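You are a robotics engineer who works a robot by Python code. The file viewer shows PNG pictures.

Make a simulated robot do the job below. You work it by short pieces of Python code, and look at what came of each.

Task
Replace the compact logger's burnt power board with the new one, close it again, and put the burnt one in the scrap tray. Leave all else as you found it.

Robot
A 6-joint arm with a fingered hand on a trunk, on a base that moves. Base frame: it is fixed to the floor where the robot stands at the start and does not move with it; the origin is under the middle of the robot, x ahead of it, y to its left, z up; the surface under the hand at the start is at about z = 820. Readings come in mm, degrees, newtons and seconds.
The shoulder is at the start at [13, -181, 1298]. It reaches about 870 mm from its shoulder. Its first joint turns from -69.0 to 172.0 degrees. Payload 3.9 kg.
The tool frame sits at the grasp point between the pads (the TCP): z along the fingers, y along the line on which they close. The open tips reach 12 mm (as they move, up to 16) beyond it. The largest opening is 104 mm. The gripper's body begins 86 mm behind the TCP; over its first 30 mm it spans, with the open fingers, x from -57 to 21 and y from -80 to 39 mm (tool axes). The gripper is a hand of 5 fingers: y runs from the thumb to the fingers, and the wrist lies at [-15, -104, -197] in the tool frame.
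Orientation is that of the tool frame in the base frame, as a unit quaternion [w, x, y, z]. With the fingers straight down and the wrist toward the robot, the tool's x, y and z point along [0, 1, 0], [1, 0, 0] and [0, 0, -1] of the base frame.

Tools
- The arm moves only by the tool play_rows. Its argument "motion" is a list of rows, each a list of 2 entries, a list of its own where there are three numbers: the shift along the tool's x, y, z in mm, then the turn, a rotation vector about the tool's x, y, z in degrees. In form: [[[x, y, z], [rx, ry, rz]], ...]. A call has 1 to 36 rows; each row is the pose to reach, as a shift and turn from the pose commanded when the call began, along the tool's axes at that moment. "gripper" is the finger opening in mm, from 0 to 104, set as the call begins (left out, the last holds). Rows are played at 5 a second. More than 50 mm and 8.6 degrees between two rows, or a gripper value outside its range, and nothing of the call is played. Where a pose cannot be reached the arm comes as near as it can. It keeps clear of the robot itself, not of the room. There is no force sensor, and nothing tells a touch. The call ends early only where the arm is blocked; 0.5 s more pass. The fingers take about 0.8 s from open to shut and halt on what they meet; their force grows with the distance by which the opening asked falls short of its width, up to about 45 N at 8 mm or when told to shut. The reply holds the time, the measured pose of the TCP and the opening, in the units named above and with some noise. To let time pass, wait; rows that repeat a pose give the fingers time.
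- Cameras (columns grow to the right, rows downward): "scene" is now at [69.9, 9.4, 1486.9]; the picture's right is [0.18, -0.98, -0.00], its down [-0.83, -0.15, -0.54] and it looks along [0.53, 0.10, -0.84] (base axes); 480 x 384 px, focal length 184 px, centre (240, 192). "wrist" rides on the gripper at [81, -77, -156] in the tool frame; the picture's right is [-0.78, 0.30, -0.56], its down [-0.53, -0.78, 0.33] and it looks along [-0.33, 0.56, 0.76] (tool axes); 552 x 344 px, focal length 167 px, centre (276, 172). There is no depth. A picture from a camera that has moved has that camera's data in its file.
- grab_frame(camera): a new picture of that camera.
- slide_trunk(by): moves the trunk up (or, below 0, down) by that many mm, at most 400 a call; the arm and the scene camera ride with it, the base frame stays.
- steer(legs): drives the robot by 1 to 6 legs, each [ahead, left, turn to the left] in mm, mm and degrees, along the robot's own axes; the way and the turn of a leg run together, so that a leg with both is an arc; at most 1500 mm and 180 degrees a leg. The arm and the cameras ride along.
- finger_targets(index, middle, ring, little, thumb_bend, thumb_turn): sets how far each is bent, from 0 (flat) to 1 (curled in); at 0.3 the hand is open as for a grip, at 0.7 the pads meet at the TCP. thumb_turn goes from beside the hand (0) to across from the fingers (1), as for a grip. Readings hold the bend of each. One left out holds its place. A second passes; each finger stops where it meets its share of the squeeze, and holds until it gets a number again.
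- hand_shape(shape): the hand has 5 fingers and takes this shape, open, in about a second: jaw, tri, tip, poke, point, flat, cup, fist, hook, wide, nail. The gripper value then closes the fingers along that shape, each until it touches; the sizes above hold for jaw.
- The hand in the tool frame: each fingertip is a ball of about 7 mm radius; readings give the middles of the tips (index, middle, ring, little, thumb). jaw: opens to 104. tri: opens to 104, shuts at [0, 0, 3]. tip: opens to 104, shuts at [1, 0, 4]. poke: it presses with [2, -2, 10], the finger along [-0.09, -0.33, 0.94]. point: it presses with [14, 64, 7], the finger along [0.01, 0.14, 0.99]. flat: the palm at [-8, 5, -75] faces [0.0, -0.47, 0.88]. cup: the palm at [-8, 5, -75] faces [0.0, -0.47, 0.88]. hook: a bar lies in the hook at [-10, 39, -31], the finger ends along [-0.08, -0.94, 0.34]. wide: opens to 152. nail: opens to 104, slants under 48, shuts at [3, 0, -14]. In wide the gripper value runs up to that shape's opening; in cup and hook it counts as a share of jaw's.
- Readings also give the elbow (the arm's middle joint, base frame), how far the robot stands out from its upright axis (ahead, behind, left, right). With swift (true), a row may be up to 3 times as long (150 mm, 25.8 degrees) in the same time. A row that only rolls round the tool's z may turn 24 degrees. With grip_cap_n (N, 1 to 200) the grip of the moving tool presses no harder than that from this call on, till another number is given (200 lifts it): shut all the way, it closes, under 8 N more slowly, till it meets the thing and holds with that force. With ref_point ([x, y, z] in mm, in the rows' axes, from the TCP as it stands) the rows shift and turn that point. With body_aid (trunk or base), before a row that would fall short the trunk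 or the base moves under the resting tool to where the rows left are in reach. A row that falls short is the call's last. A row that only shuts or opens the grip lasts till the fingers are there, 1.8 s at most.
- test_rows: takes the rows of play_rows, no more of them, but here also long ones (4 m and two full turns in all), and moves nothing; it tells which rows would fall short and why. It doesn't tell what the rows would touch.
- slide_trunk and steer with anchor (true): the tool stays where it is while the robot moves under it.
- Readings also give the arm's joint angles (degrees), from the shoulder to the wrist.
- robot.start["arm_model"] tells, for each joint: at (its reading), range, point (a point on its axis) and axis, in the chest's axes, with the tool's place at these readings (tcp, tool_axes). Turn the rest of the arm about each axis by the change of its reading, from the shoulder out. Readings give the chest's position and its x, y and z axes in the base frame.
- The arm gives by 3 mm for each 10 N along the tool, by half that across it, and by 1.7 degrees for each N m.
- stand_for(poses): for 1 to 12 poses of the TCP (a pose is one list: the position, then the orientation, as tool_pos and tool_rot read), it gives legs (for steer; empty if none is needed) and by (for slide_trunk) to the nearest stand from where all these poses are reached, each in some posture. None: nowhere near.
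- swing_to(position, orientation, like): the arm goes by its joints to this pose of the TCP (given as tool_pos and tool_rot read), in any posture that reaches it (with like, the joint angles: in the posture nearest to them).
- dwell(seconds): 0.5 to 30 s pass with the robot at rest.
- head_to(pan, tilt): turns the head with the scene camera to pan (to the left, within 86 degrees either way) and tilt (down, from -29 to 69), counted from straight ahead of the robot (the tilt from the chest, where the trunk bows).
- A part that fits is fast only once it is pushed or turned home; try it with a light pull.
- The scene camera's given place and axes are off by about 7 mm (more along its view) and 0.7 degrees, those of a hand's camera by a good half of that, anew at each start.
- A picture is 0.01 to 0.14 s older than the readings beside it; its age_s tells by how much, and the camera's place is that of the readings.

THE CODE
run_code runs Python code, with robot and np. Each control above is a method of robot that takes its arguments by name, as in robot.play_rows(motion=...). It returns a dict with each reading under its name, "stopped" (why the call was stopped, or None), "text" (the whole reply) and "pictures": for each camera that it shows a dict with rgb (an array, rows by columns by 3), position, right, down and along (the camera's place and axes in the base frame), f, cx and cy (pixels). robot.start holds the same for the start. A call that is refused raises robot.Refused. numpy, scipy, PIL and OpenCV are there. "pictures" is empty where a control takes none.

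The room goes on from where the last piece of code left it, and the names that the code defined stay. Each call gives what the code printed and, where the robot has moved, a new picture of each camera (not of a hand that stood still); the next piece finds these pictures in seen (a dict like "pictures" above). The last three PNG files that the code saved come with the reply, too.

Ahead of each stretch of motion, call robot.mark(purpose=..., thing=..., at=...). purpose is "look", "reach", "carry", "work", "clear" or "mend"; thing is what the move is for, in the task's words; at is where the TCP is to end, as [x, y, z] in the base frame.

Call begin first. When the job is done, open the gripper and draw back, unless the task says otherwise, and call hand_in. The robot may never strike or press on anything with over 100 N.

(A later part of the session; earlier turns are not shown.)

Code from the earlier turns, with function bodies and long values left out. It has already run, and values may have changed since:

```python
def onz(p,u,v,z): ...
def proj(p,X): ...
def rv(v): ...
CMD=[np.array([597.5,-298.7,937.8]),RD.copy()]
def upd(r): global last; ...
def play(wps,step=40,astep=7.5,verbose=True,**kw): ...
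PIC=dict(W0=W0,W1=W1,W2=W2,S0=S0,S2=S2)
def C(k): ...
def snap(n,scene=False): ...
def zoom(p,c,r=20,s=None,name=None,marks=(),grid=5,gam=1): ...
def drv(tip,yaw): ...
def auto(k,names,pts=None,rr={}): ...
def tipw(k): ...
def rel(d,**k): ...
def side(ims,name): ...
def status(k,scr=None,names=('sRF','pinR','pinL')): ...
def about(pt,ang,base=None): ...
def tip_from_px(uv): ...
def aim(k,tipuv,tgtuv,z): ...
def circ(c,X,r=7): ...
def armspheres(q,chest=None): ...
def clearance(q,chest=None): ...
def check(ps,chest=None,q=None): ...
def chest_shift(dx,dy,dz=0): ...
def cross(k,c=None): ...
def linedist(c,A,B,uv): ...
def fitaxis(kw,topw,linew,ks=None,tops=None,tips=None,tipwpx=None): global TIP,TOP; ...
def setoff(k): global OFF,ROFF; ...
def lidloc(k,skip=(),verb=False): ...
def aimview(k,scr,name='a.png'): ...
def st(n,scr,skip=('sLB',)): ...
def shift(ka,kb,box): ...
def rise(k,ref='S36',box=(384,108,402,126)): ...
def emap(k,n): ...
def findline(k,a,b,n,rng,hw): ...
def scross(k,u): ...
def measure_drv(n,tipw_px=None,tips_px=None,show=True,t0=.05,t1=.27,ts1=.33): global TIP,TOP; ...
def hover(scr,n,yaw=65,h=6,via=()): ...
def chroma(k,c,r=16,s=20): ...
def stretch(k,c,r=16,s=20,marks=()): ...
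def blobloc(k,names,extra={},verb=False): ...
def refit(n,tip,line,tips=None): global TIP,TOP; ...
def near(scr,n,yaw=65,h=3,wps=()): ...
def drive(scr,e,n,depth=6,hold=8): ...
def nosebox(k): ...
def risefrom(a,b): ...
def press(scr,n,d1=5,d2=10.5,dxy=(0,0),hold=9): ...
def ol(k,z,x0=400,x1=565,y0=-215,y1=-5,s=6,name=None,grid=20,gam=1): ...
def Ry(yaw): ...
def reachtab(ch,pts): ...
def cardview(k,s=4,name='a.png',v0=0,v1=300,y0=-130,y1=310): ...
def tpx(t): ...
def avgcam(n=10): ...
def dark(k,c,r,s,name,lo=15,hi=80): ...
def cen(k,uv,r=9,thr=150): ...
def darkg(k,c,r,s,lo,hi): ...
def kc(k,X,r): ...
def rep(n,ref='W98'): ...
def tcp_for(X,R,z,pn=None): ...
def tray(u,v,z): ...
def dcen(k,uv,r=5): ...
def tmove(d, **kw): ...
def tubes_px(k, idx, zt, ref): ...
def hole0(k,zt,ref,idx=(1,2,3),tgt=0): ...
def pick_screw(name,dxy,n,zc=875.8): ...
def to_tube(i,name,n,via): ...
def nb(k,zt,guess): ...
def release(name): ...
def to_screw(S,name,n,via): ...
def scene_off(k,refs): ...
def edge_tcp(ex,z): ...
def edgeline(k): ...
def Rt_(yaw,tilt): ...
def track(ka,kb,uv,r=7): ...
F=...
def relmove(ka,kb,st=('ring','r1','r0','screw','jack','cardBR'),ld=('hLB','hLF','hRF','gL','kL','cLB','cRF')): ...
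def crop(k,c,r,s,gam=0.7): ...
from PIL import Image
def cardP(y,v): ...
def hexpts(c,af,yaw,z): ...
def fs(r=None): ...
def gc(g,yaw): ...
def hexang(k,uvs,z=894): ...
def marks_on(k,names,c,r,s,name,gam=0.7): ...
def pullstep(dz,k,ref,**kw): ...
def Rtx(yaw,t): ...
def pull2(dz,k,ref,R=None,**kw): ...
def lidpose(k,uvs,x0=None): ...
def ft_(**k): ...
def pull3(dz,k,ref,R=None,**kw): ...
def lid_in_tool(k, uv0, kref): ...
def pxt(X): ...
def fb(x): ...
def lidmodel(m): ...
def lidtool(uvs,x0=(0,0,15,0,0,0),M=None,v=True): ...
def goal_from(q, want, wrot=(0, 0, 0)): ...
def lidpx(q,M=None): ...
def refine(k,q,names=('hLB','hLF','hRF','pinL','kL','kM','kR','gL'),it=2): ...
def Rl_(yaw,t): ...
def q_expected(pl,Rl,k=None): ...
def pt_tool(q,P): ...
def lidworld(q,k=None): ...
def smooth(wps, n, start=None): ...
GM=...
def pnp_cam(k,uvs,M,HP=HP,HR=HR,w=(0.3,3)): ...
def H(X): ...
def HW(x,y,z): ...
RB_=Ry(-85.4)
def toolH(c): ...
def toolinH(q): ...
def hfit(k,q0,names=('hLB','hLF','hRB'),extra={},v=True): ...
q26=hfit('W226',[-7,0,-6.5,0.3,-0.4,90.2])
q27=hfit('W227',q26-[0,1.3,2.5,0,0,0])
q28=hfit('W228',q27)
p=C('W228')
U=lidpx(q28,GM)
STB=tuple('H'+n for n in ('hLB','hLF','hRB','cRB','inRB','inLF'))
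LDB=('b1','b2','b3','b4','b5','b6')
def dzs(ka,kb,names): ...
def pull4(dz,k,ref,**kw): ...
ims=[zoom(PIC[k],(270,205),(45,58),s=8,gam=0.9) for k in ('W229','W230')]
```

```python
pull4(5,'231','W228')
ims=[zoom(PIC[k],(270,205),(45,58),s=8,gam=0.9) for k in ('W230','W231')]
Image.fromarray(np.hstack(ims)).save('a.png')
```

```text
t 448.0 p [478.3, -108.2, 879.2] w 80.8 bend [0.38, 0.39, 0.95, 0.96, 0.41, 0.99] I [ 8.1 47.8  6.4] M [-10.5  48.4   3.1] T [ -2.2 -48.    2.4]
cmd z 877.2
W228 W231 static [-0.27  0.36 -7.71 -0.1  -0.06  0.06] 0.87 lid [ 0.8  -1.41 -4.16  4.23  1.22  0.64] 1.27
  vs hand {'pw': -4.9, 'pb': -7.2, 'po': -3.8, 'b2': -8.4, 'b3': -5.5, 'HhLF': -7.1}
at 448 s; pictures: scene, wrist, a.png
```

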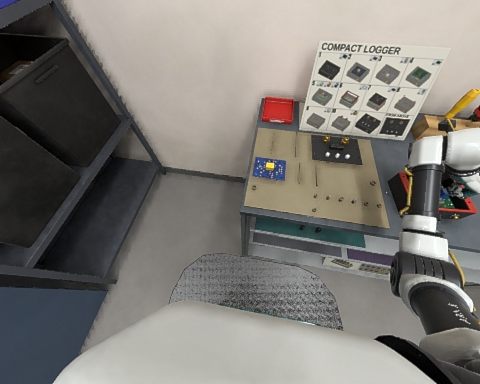

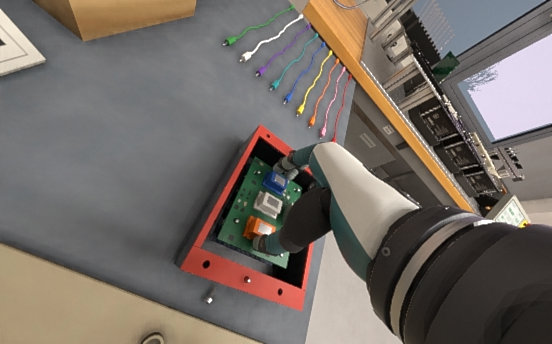

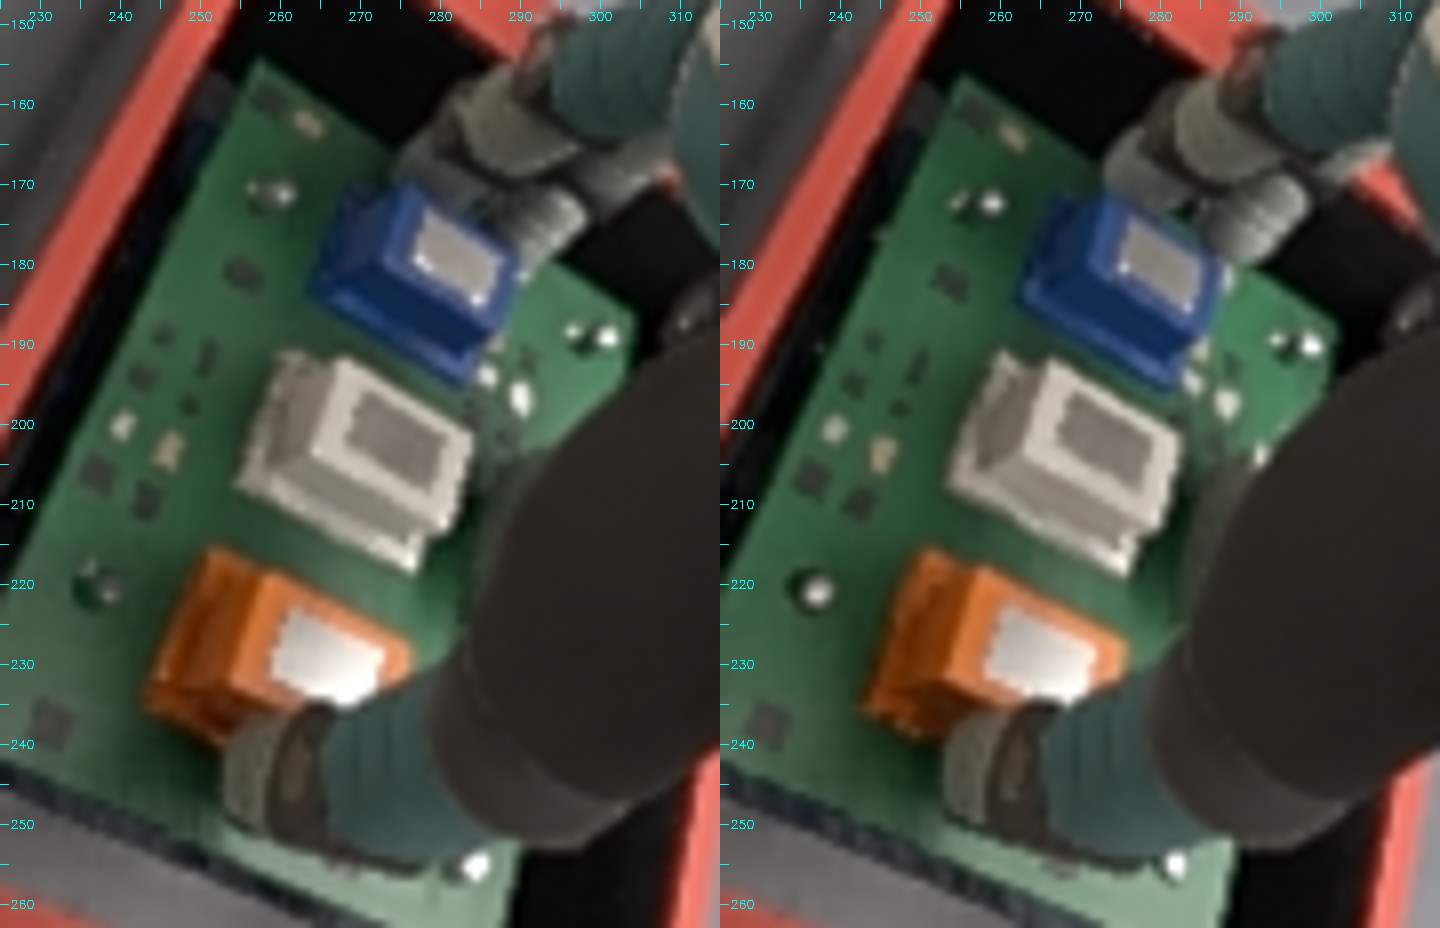

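```python
robot.mark(purpose='mend',thing='main board',at=list(np.round(HW(7.7,0,872))))
play([(CMD[0]+[0,0,-7.5],CMD[1],4)],verbose=False); fs()
play([(CMD[0],CMD[1])],gripper=93,grip_cap_n=4,verbose=False); fs()
upd(robot.dwell(seconds=0.5)); fs(); snap('232'); q32=hfit('W232',q28); relmove('W228','W232',st=STB,ld=LDB)
ims=[zoom(PIC[k],(270,205),(45,58),s=8,gam=0.9) for k in ('W227','W232')]
Image.fromarray(np.hstack(ims)).save('a.png')
```

```text
t 448.9 p [480.3, -109.4, 872.5] w 82.0 bend [0.39, 0.39, 0.95, 0.96, 0.4, 0.99] I [ 5.  48.6  4.5] M [-10.8  47.    4.5] T [ -1.9 -49.1   2.3]
t 450.1 p [479.0, -108.6, 871.0] w 91.5 bend [0.34, 0.34, 0.95, 0.96, 0.35, 0.98] I [ 8.8 53.5  4.3] M [-9.3 53.9  4.9] T [ -0.2 -53.7   2.6]
t 450.6 p [479.0, -108.6, 871.0] w 91.2 bend [0.34, 0.34, 0.95, 0.96, 0.36, 0.98] I [ 8.8 53.5  4.3] M [-9.3 53.9  4.9] T [ -0.2 -53.7   2.6]
W232 housing in tool [-7.5 -0.6 -6.   0.1 -0.4 90.1] tool in housing (array([  7.5,  -0.6, 873. ]), array([ 0.2,  0.3, -0.1])) 0.04
W228 W232 static [-0.64  0.04 -0.52 -0.04 -0.1   0.05] 0.07 lid [-0.3  -0.19  0.49  0.62 -0.19  0.61] 0.69
at 451 s; pictures: scene, wrist, a.png
```

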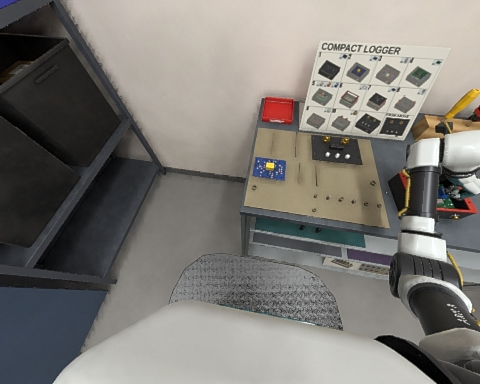

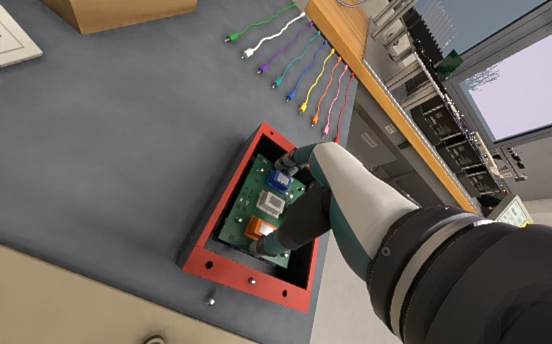

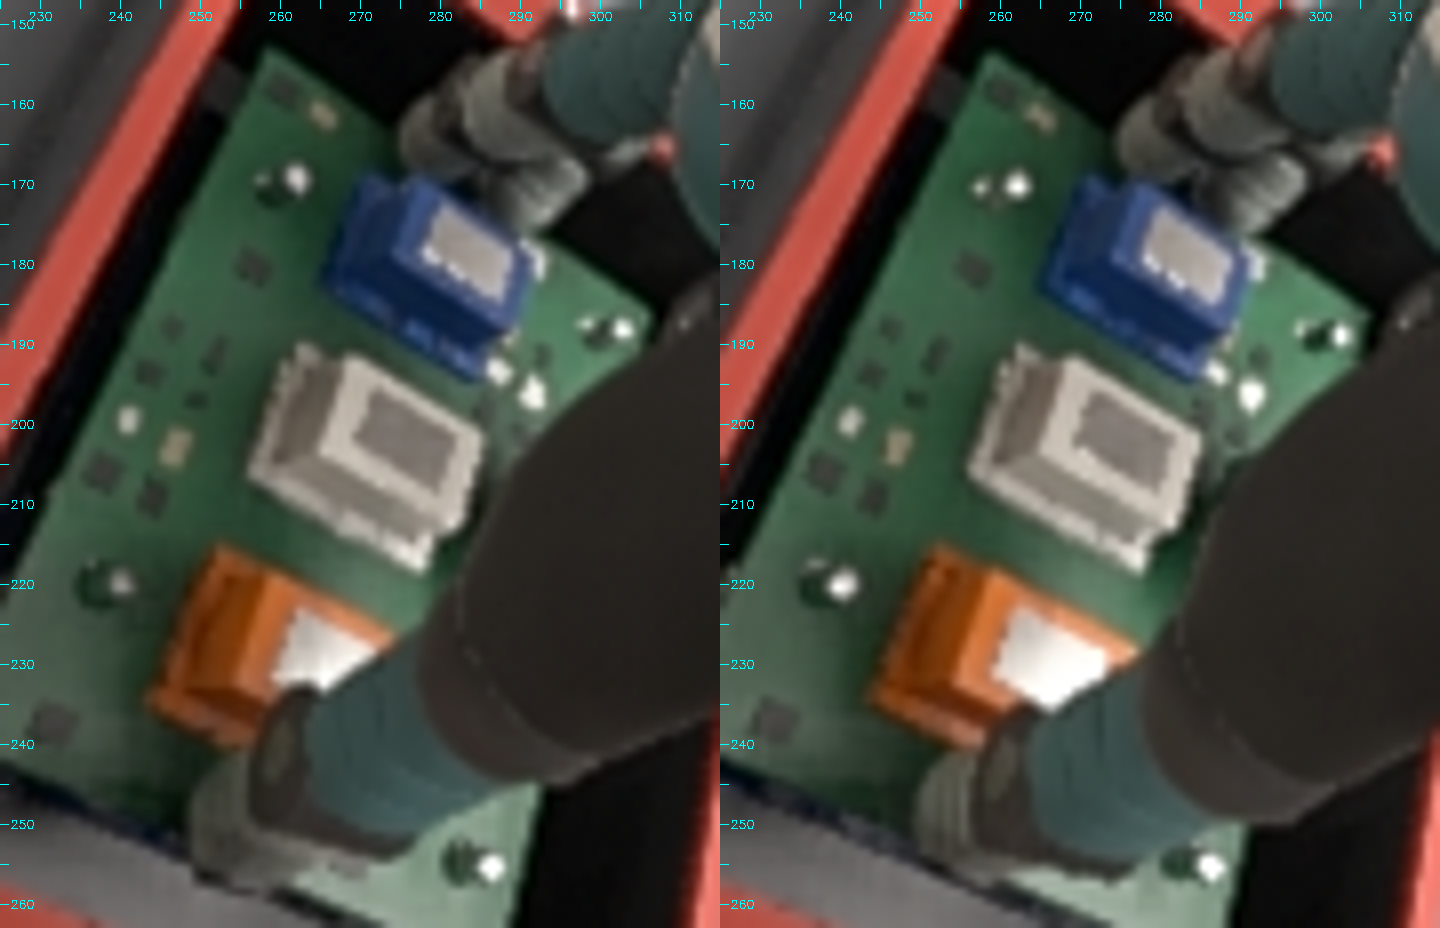

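```python
tmove([[-2.3,-0.3,0.3]],verbose=False,gripper=0,grip_cap_n=5); fs()
for i in range(3):
    upd(robot.dwell(seconds=0.5)); fs()
snap('233'); q33=hfit('W233',q32); relmove('W232','W233',st=STB,ld=LDB)
ims=[zoom(PIC[k],(270,205),(45,58),s=8,gam=0.9) for k in ('W232','W233')]
Image.fromarray(np.hstack(ims)).save('a.png')
```

```text
t 451.3 p [477.5, -110.0, 870.5] w 79.2 bend [0.4, 0.4, 0.95, 0.96, 0.39, 0.98] I [ 9.1 46.1  4.2] M [-9.9 46.8  4.1] T [  0.1 -50.2   2.6]
t 451.9 p [477.2, -108.3, 869.7] w 78.4 bend [0.39, 0.39, 0.97, 0.98, 0.4, 0.99] I [10.2 46.7  3.9] M [-9.9 46.8  4.1] T [  1.1 -48.    3.2]
t 452.4 p [477.2, -108.7, 869.8] w 79.1 bend [0.4, 0.39, 1.0, 1.0, 0.39, 0.99] I [10.2 46.7  3.9] M [-9.9 46.8  4.1] T [  1.1 -48.    3.2]
t 452.9 p [477.2, -108.8, 869.8] w 79.4 bend [0.4, 0.39, 1.0, 1.0, 0.39, 0.99] I [ 8.2 46.2  3.3] M [-9.9 46.8  4.1] T [  1.1 -48.    3.2]
W233 housing in tool [-5.3 -0.7 -6.1  0.1 -0.3 90.1] tool in housing (array([  5.3,  -0.7, 872.8]), array([ 0.1,  0.3, -0.1])) 0.03
W232 W233 static [ 2.15  0.3   0.11  0.12  0.01 -0.  ] 0.16 lid [ 1.97  0.68  1.96  0.86 -0.24 -0.03] 0.44
at 453 s; pictures: scene, wrist, a.png
```

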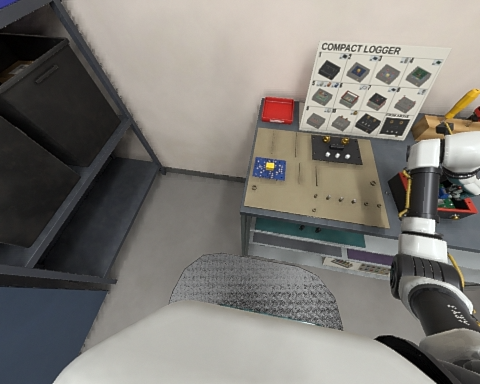

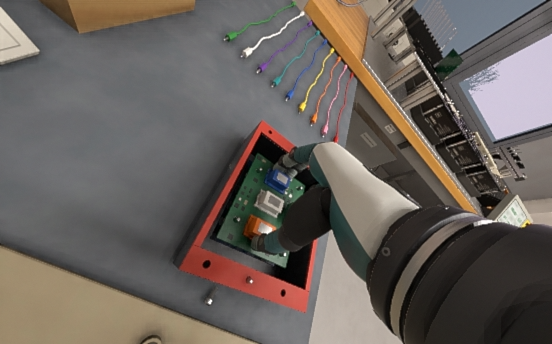

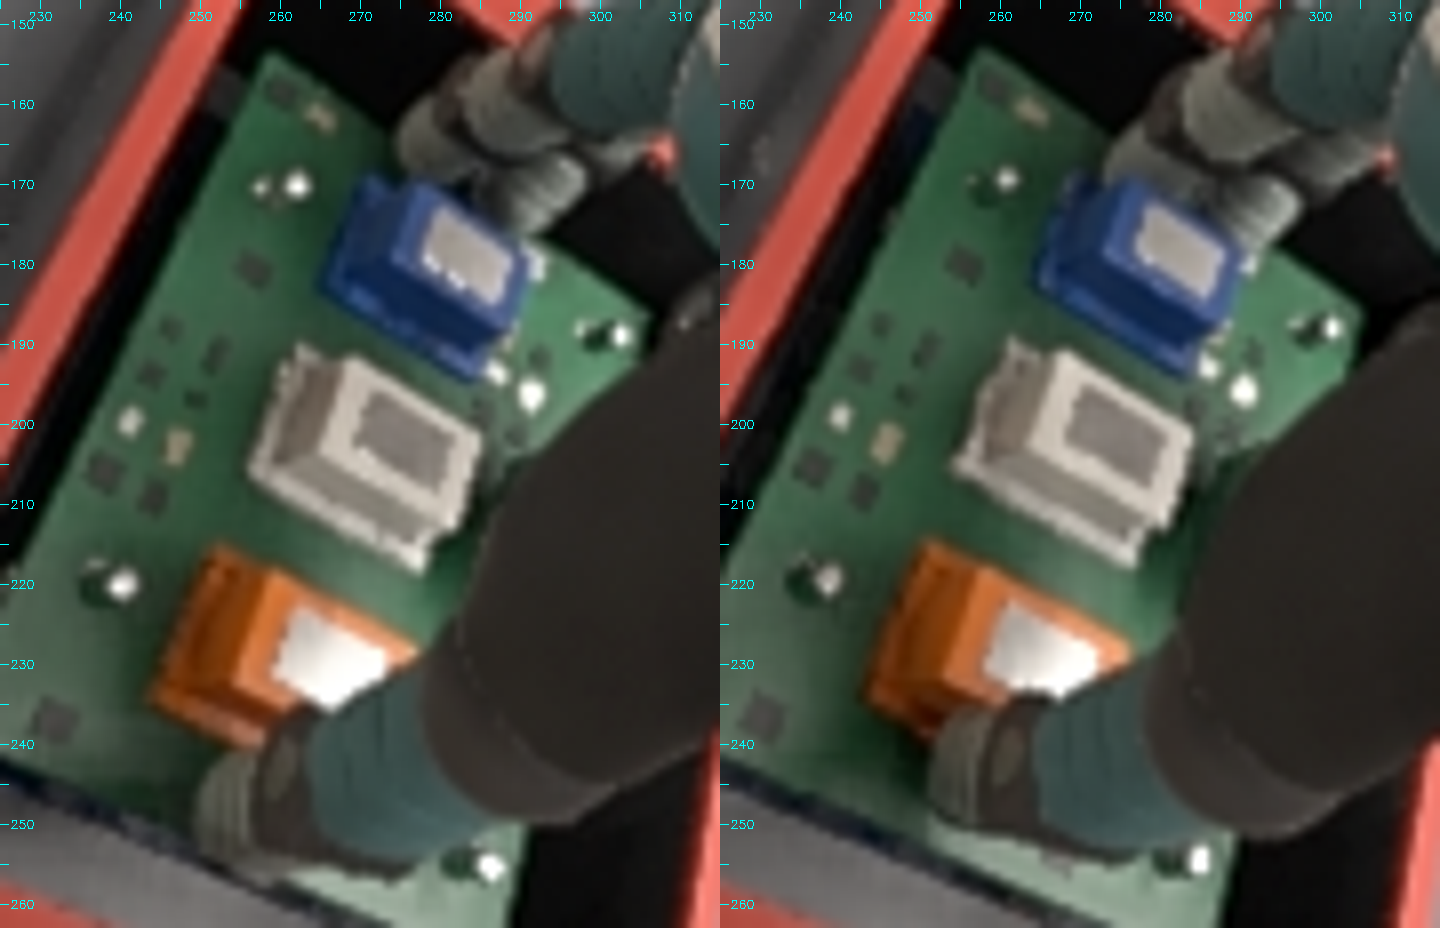

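```python
robot.mark(purpose='carry',thing='main board',at=list(np.round(HW(5,0,915))))
p=C('W233')
for n in LDB+('pw','pb','po')+STB: pass
play([(CMD[0]+[0,0,6],CMD[1],3)],verbose=False); fs(); snap('234'); relmove('W233','W234',st=STB,ld=LDB); print(dzs('W233','W234',('pw','pb','po','b2','b3','HhLF')))
ims=[zoom(PIC[k],(270,205),(45,58),s=8,gam=0.9) for k in ('W233','W234')]
Image.fromarray(np.hstack(ims)).save('a.png')
```

```text
t 453.5 p [477.8, -109.4, 874.7] w 79.3 bend [0.4, 0.39, 1.0, 1.0, 0.39, 0.99] I [ 8.2 46.2  3.3] M [-9.9 46.8  4.1] T [  1.1 -48.    3.2]
W233 W234 static [ 0.51  0.06 -4.46 -0.21  0.03 -0.03] 0.18 lid [-0.43  0.2  -0.29 -0.5  -1.63 -0.62] 5.35
{'pw': 0.0, 'pb': -0.1, 'po': -2.4, 'b2': 11.6, 'b3': 0.5, 'HhLF': -5.4}
at 454 s; pictures: scene, wrist, a.png
```

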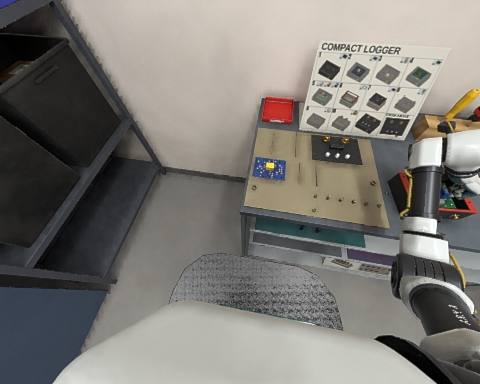

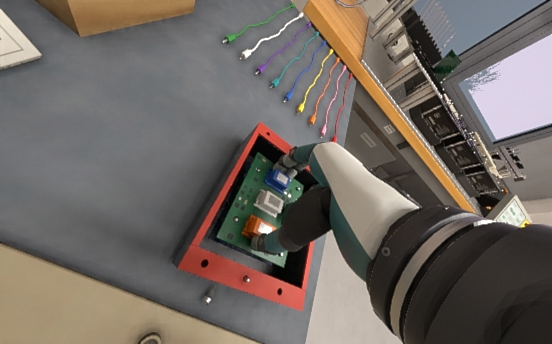

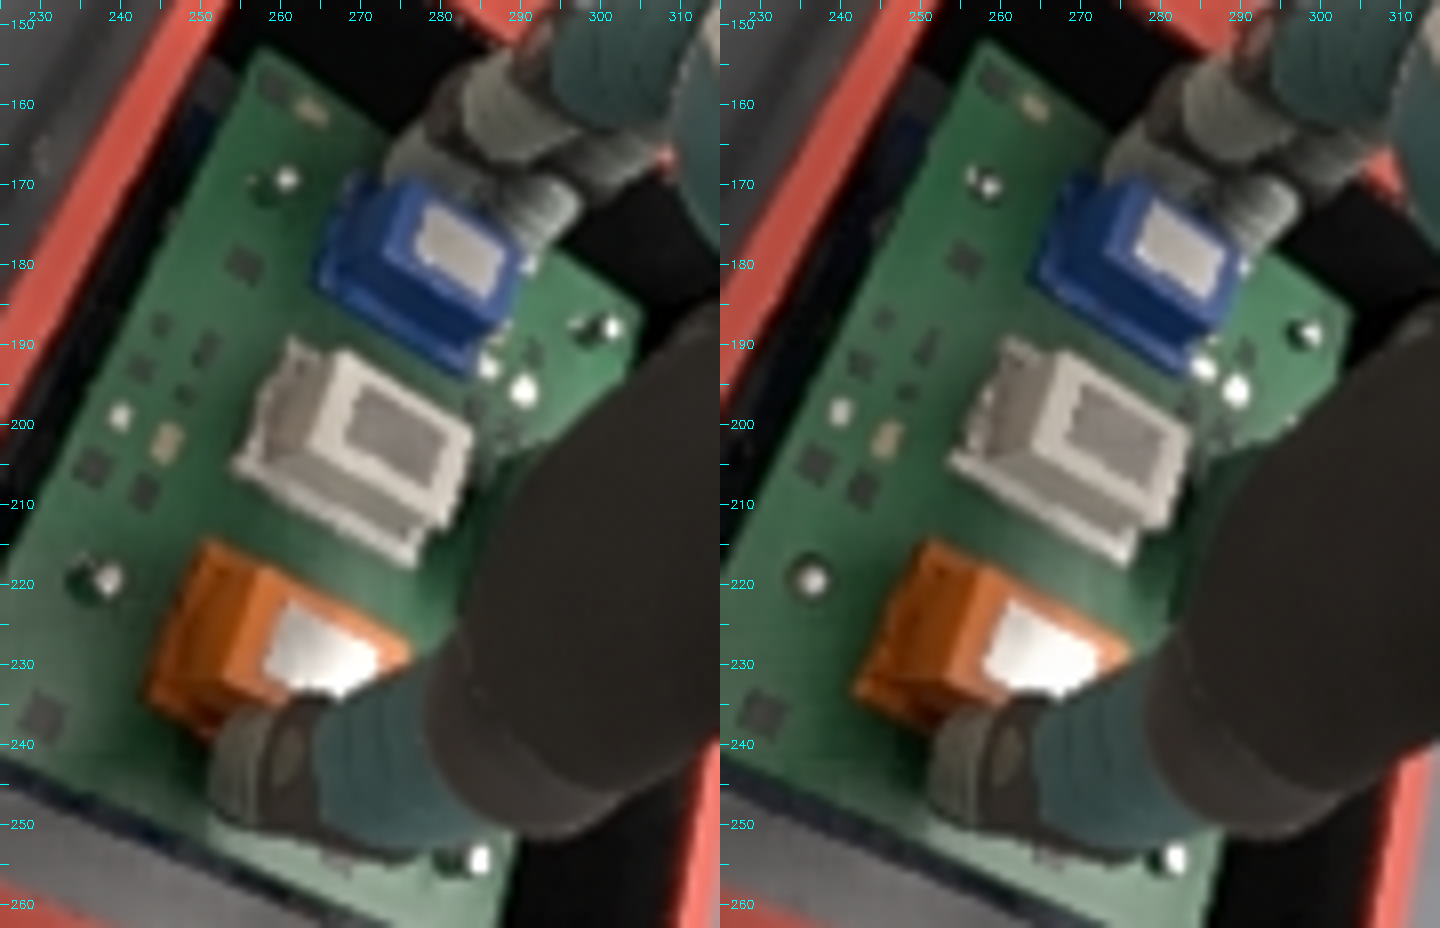

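```python
play([(CMD[0]+[0,0,8],CMD[1],4)],verbose=False); fs(); snap('235'); print(dzs('W234','W235',('pw','pb','b3','b5','b4','HhLF')))
ims=[zoom(PIC[k],(270,205),(55,65),s=7,gam=0.9) for k in ('W234','W235')]
Image.fromarray(np.hstack(ims)).save('a.png')
```

```text
t 456.6 p [478.2, -109.2, 884.1] w 80.6 bend [0.39, 0.39, 1.0, 1.0, 0.39, 0.99] I [ 9.3 46.3  3.9] M [-9.9 46.8  4.1] T [  1.1 -48.    3.2]
{'pw': 0.0, 'pb': -0.2, 'b3': 0.2, 'b5': -0.3, 'b4': -0.1, 'HhLF': -6.3}
at 457 s; pictures: scene, wrist, a.png
```

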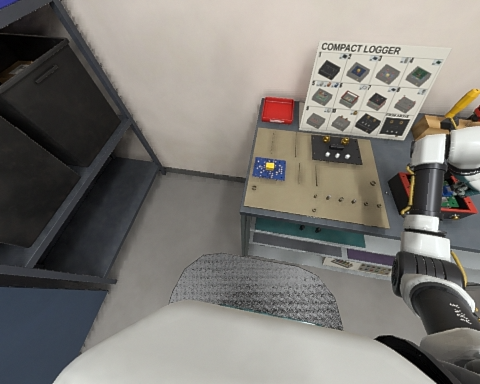

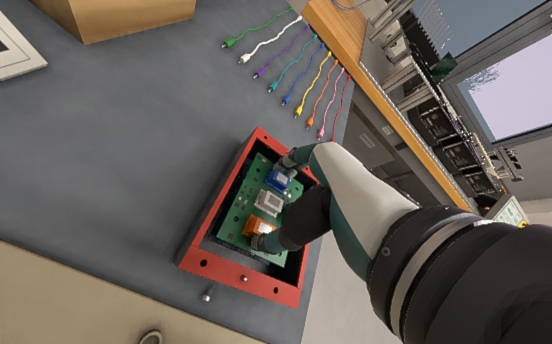

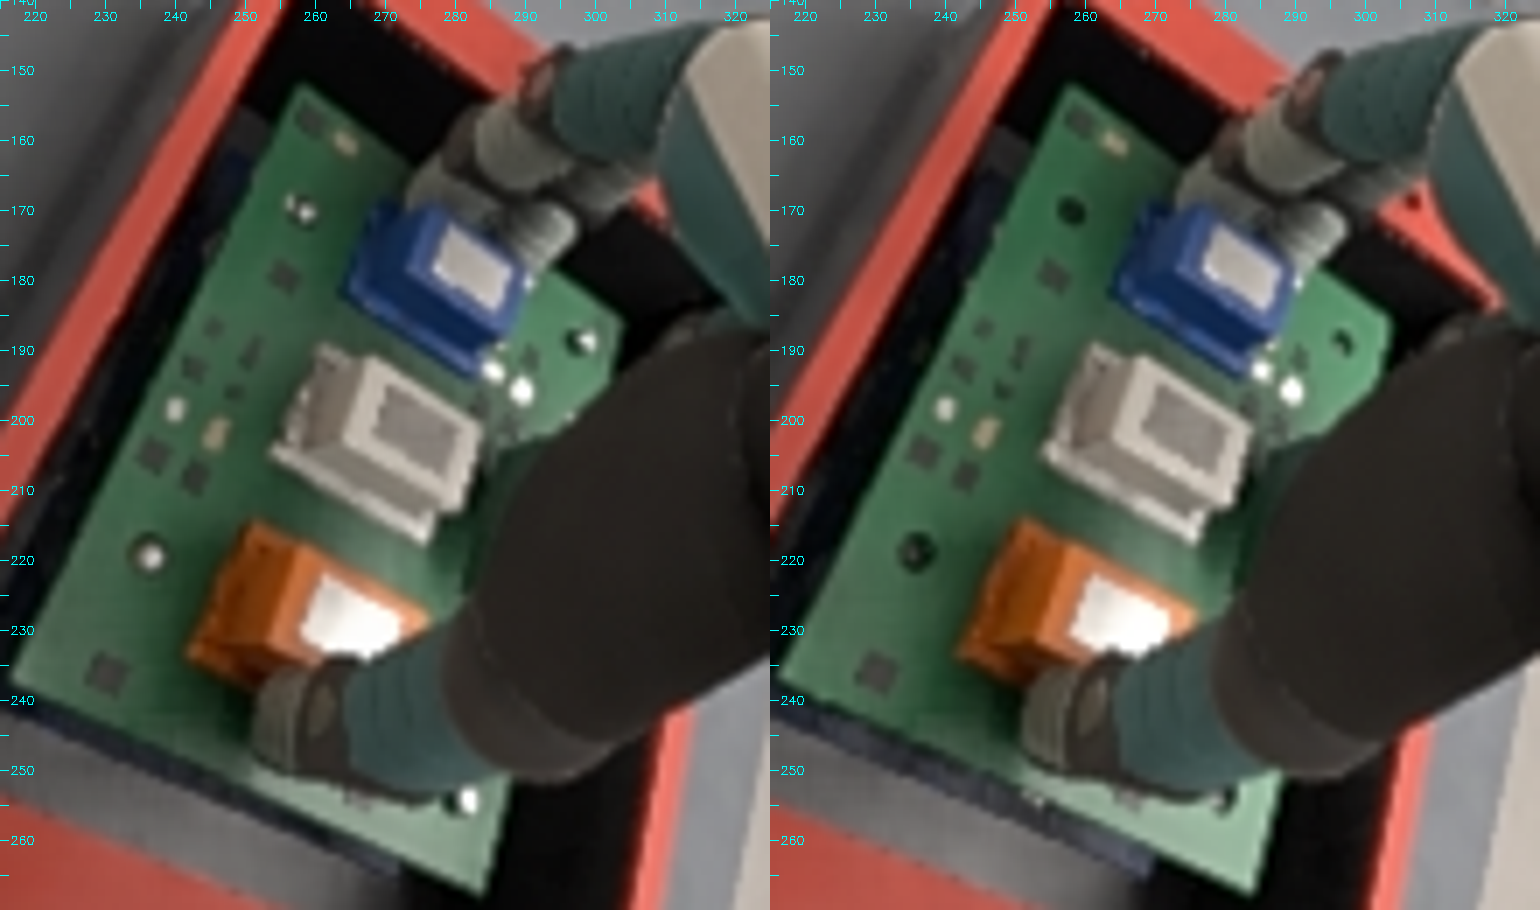

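```python
for yaw in (-88,-78,-68):
    wps=[(CMD[0]+[0,0,32],CMD[1]),(np.array([490,-60,925.]),Ry((yaw-85)/2)),(np.array([515,110,915.]),Ry(yaw)),(np.array([517,140,870.]),Ry(yaw)),(np.array([517,140,841.]),Ry(yaw))]
    print(yaw,[check(wps[:i]) for i in (1,3,5)])
```

```text
-88 [(0.0, 9.4, [34, 29, 84, -11, -106, 68], (82, 'logger', 13)), (0.0, 2.9, [40, -4, 82, -44, -112, 71], (82, 'logger', 13)), (0.0, 2.9, [35, -8, 76, -45, -104, 79], (62, 'bench', 1))]
-78 [(0.0, 9.4, [34, 29, 84, -11, -106, 68], (82, 'logger', 13)), (0.0, 6.7, [37, -3, 88, -42, -108, 62], (79, 'bench', 1)), (0.0, 6.7, [32, -8, 81, -44, -100, 70], (60, 'bench', 2))]
-68 [(0.0, 9.4, [34, 29, 84, -11, -106, 68], (82, 'logger', 13)), (0.0, 8.3, [35, -3, 92, -38, -105, 53], (76, 'bench', 1)), (0.0, 8.3, [29, -7, 86, -41, -95, 60], (59, 'bench', 2))]
at 457 s; pictures: none, as the robot has not moved
```

```python
robot.mark(purpose='carry',thing='main board',at=[515,140,841])
RM=Ry(-81)
wps=[(CMD[0]+[0,0,24],CMD[1]),(CMD[0]+[2,8,36],CMD[1]),(np.array([492,-40,925.]),Ry(-84)),(np.array([513,100,912.]),RM),(np.array([515,138,875.]),RM),(np.array([515,140,848.]),RM)]
play(smooth(wps,19),astep=8.5); fs(); snap('236',True)
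print(dzs('W235','W236',('pw','pb','b3','b5','b4')))
zoom(PIC['W236'],(270,205),(100,90),s=5,gam=0.9,name='a.png')
zoom(PIC['S236'],(435,196),(45,28),s=16,gam=0.7,name='b.png')
```

```text
t 461.3 stop None pos [514.  139.8 848.7] err [-1.  -0.2  0.7] rerr [0.  0.  0.1] w 79.6 q [32.4, -8.1, 0.0, 81.9, -45.3, -102.2, 71.4]
t 461.3 p [514.0, 139.8, 848.7] w 79.6 bend [0.39, 0.39, 1.0, 1.0, 0.4, 0.99] I [ 9.3 46.3  3.9] M [-9.9 46.8  4.1] T [ -0.6 -48.4   2. ]
{'pw': 0.6, 'pb': 0.0, 'b3': -0.0, 'b5': 378.4, 'b4': -0.0}
a.png origin 170 115 scale 5
b.png origin 390 168 scale 16
at 462 s; pictures: scene, wrist, a.png, b.png
```

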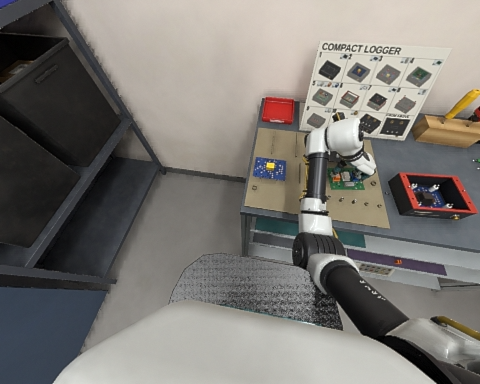

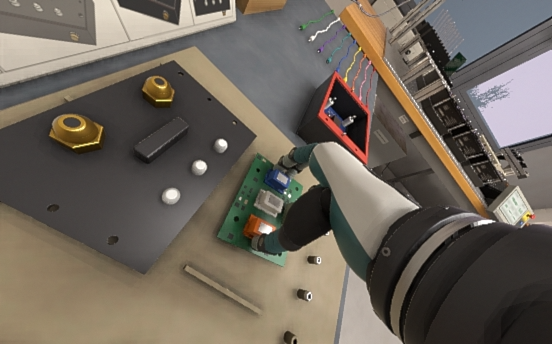

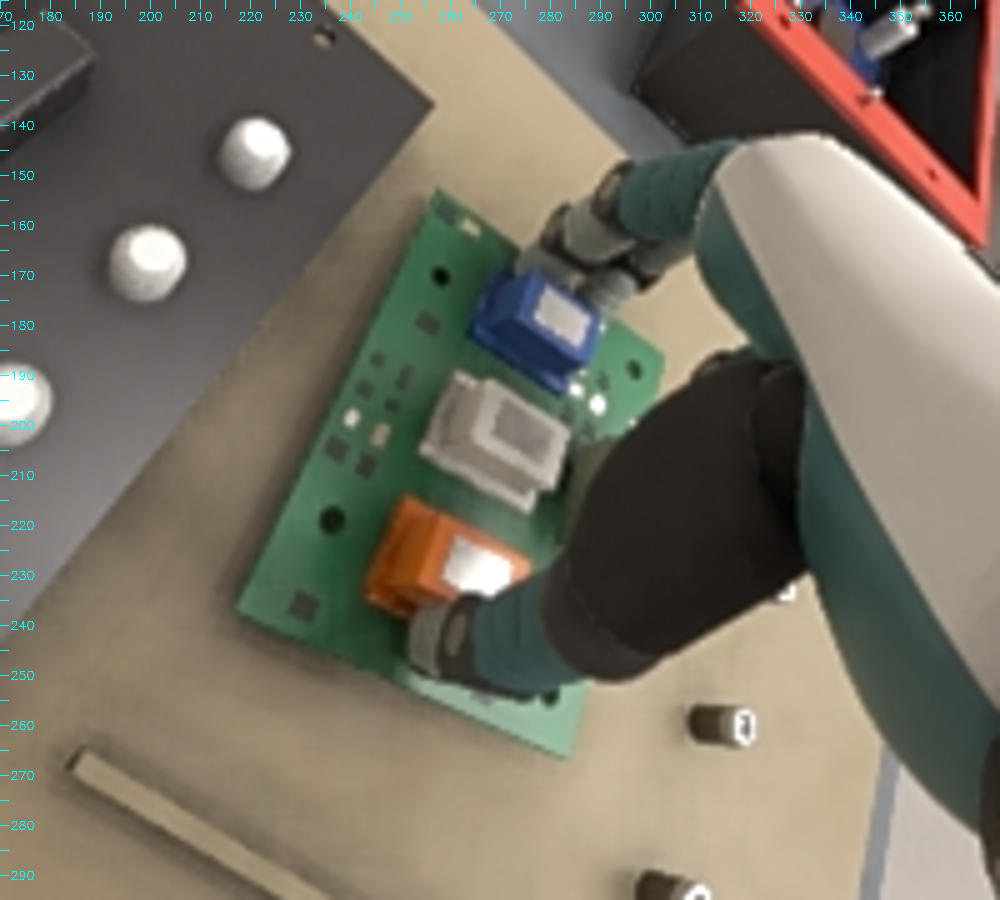

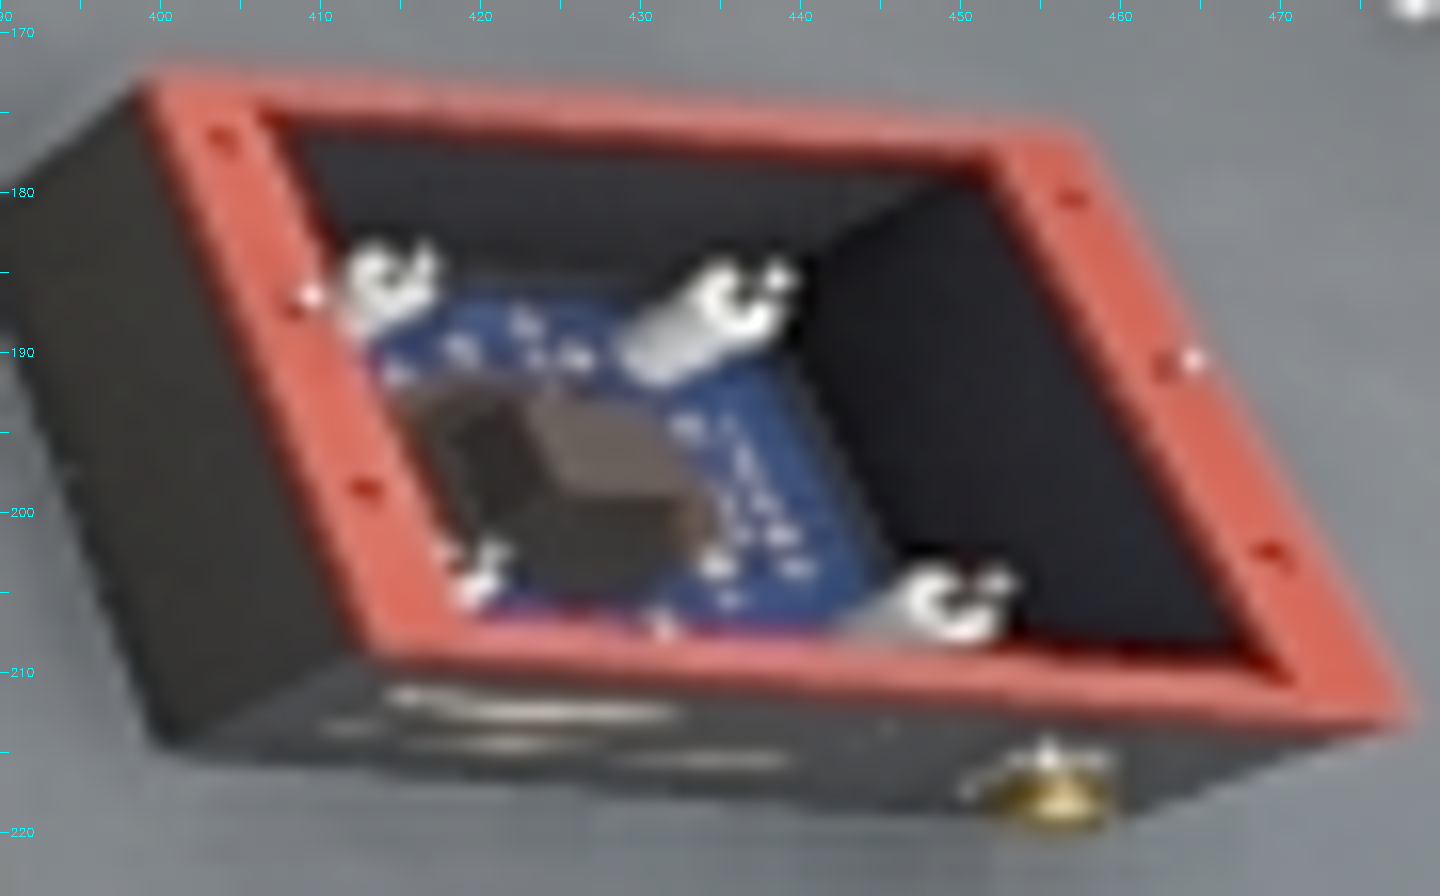

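```python
play([(CMD[0]+[0,0,-7.5],CMD[1],3)]); fs(); snap('237'); print(dzs('W236','W237',('pw','pb','b3','b4')),track('W236','W237',np.array([315.,260])),track('W236','W237',np.array([199.5,167.5])))
ims=[zoom(PIC[k],(270,205),(60,65),s=7,gam=0.9) for k in ('W236','W237')]
Image.fromarray(np.hstack(ims)).save('a.png')
```

```text
t 464.9 stop None pos [513.4 140.1 845.3] err [-1.6  0.1  4.8] rerr [-0.1 -0.1  0.1] w 79.6 q [32.1, -8.0, 0.0, 81.3, -45.2, -101.5, 72.1]
t 464.9 p [513.4, 140.1, 845.3] w 79.6 bend [0.39, 0.39, 1.0, 1.0, 0.4, 0.99] I [ 9.3 46.3  3.9] M [-9.9 46.8  4.1] T [  0.2 -48.6   2.6]
{'pw': 3.0, 'pb': 3.7, 'b3': 3.8, 'b4': 3.5} [2.91 0.4 ] [ 0.74 -1.16]
at 465 s; pictures: scene, wrist, a.png
```

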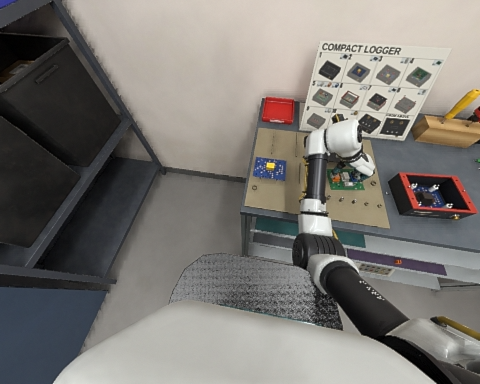

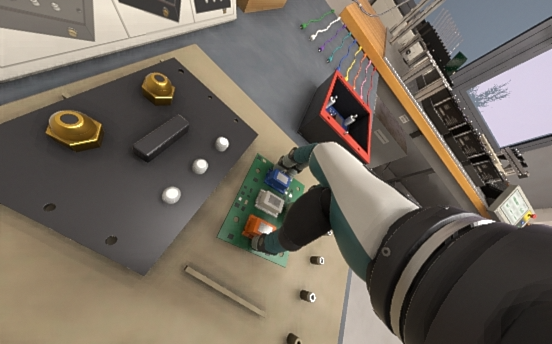

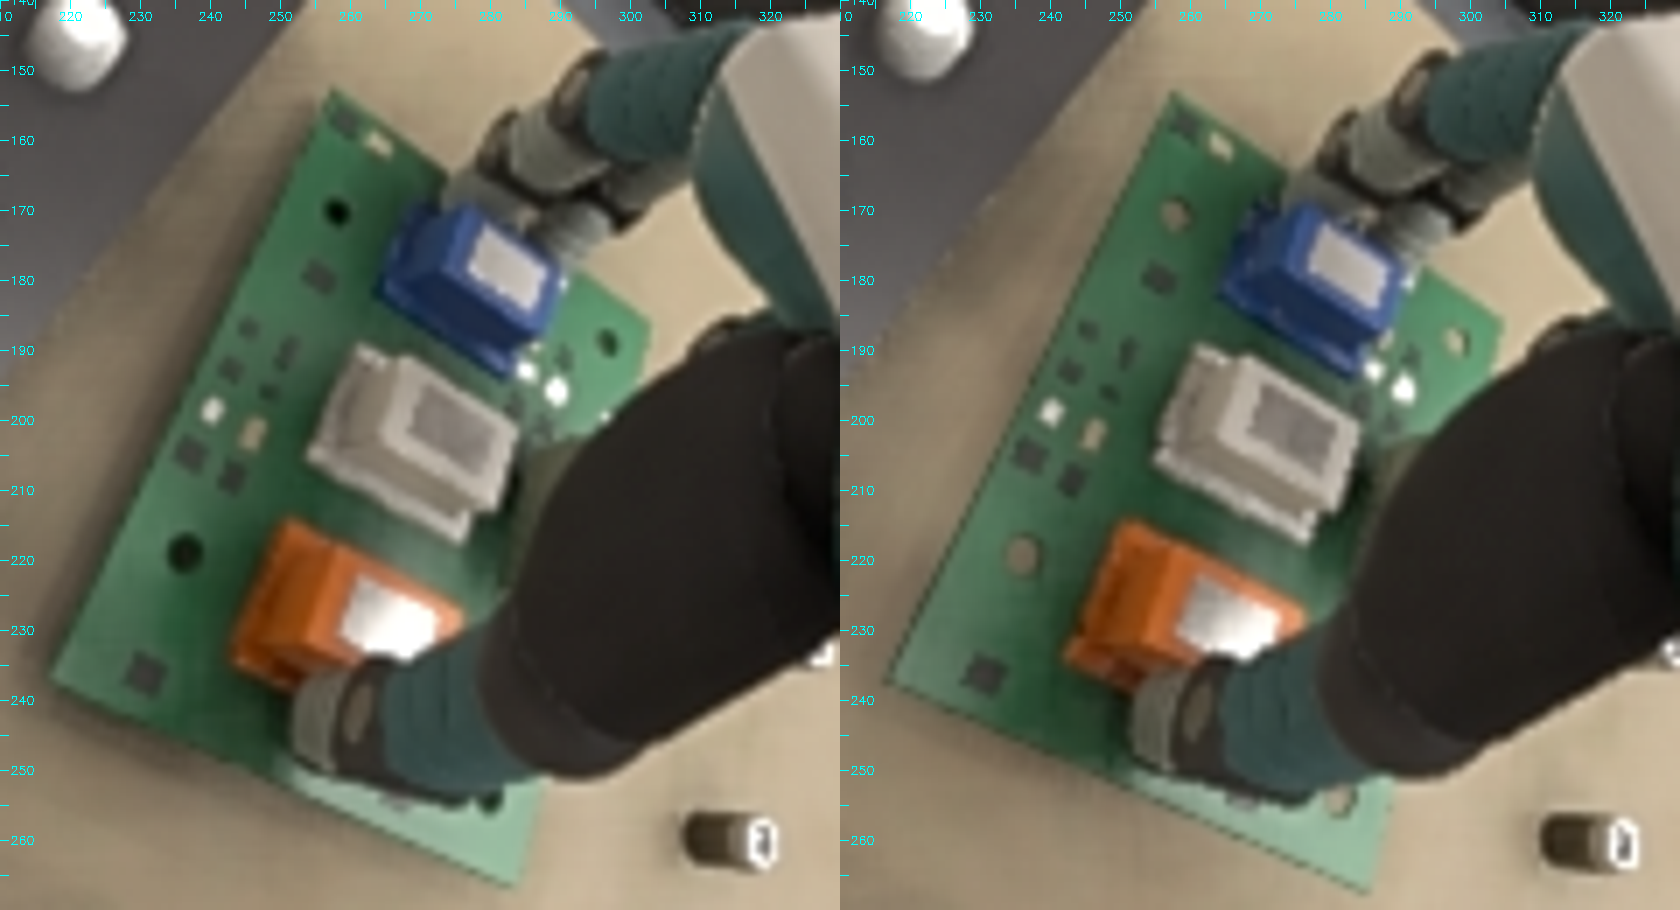

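```python
robot.mark(purpose='clear',thing='main board',at=[515,140,880])
play([(CMD[0]+[0,0,3.5],CMD[1])],verbose=False); MBGRIP=(CMD[0].copy(),CMD[1].copy())
play([(CMD[0],CMD[1])],gripper=94,grip_cap_n=5); fs(); snap('238')
play([(CMD[0]+[0,0,28],CMD[1],14)],verbose=False); snap('239')
robot.mark(purpose='reach',thing='standoffs',at=list(np.round(HW(0,0,915))))
wps=[(CMD[0]+[-5,-25,35],CMD[1]),(HW(10,70,925),RB_),(HW(5,0,915),RB_)]
play(smooth(wps,12),astep=8.5,gripper=30,grip_cap_n=20); fs(); snap('240',True)
q40=hfit('W240',[-5,0,38,0.2,-0.4,90.1])
zoom(PIC['W240'],(252,215),(60,70),s=7,gam=0.8,name='a.png')
```

```text
t 466.9 stop None pos [515.2 140.2 845.9] err [0.2 0.2 1.9] rerr [ 0.   0.  -0.2] w 93.3 q [32.3, -8.0, 0.0, 81.3, -45.1, -101.8, 71.9]
t 466.9 p [515.2, 140.2, 845.9] w 93.3 bend [0.34, 0.34, 0.97, 0.98, 0.34, 0.98] I [ 8.5 53.5  4.6] M [-9.1 53.2  4.1] T [  0.3 -54.7   3.5]
t 470.5 stop None pos [ 477.4 -108.5  915.1] err [-0.3  0.5  0.1] rerr [-0.1  0.1 -0. ] w 30.9 q [33.9, 29.4, 0.0, 85.1, -10.7, -106.6, 68.2]
t 470.5 p [477.4, -108.5, 915.1] w 30.9 bend [0.59, 0.58, 0.95, 0.96, 0.58, 1.0] I [ 8.1 21.5  4.1] M [-9.  21.8  3.6] T [ -0.3 -23.1   2.5]
W240 housing in tool [-9.2 -1.  61.1  1.5  5.1 90.8] tool in housing (array([  6.8,   3.3, 940.3]), array([-4.2, -2.3, -0.8])) 3.28
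a.png origin 192 145 scale 7
at 471 s; pictures: scene, wrist, a.png
```

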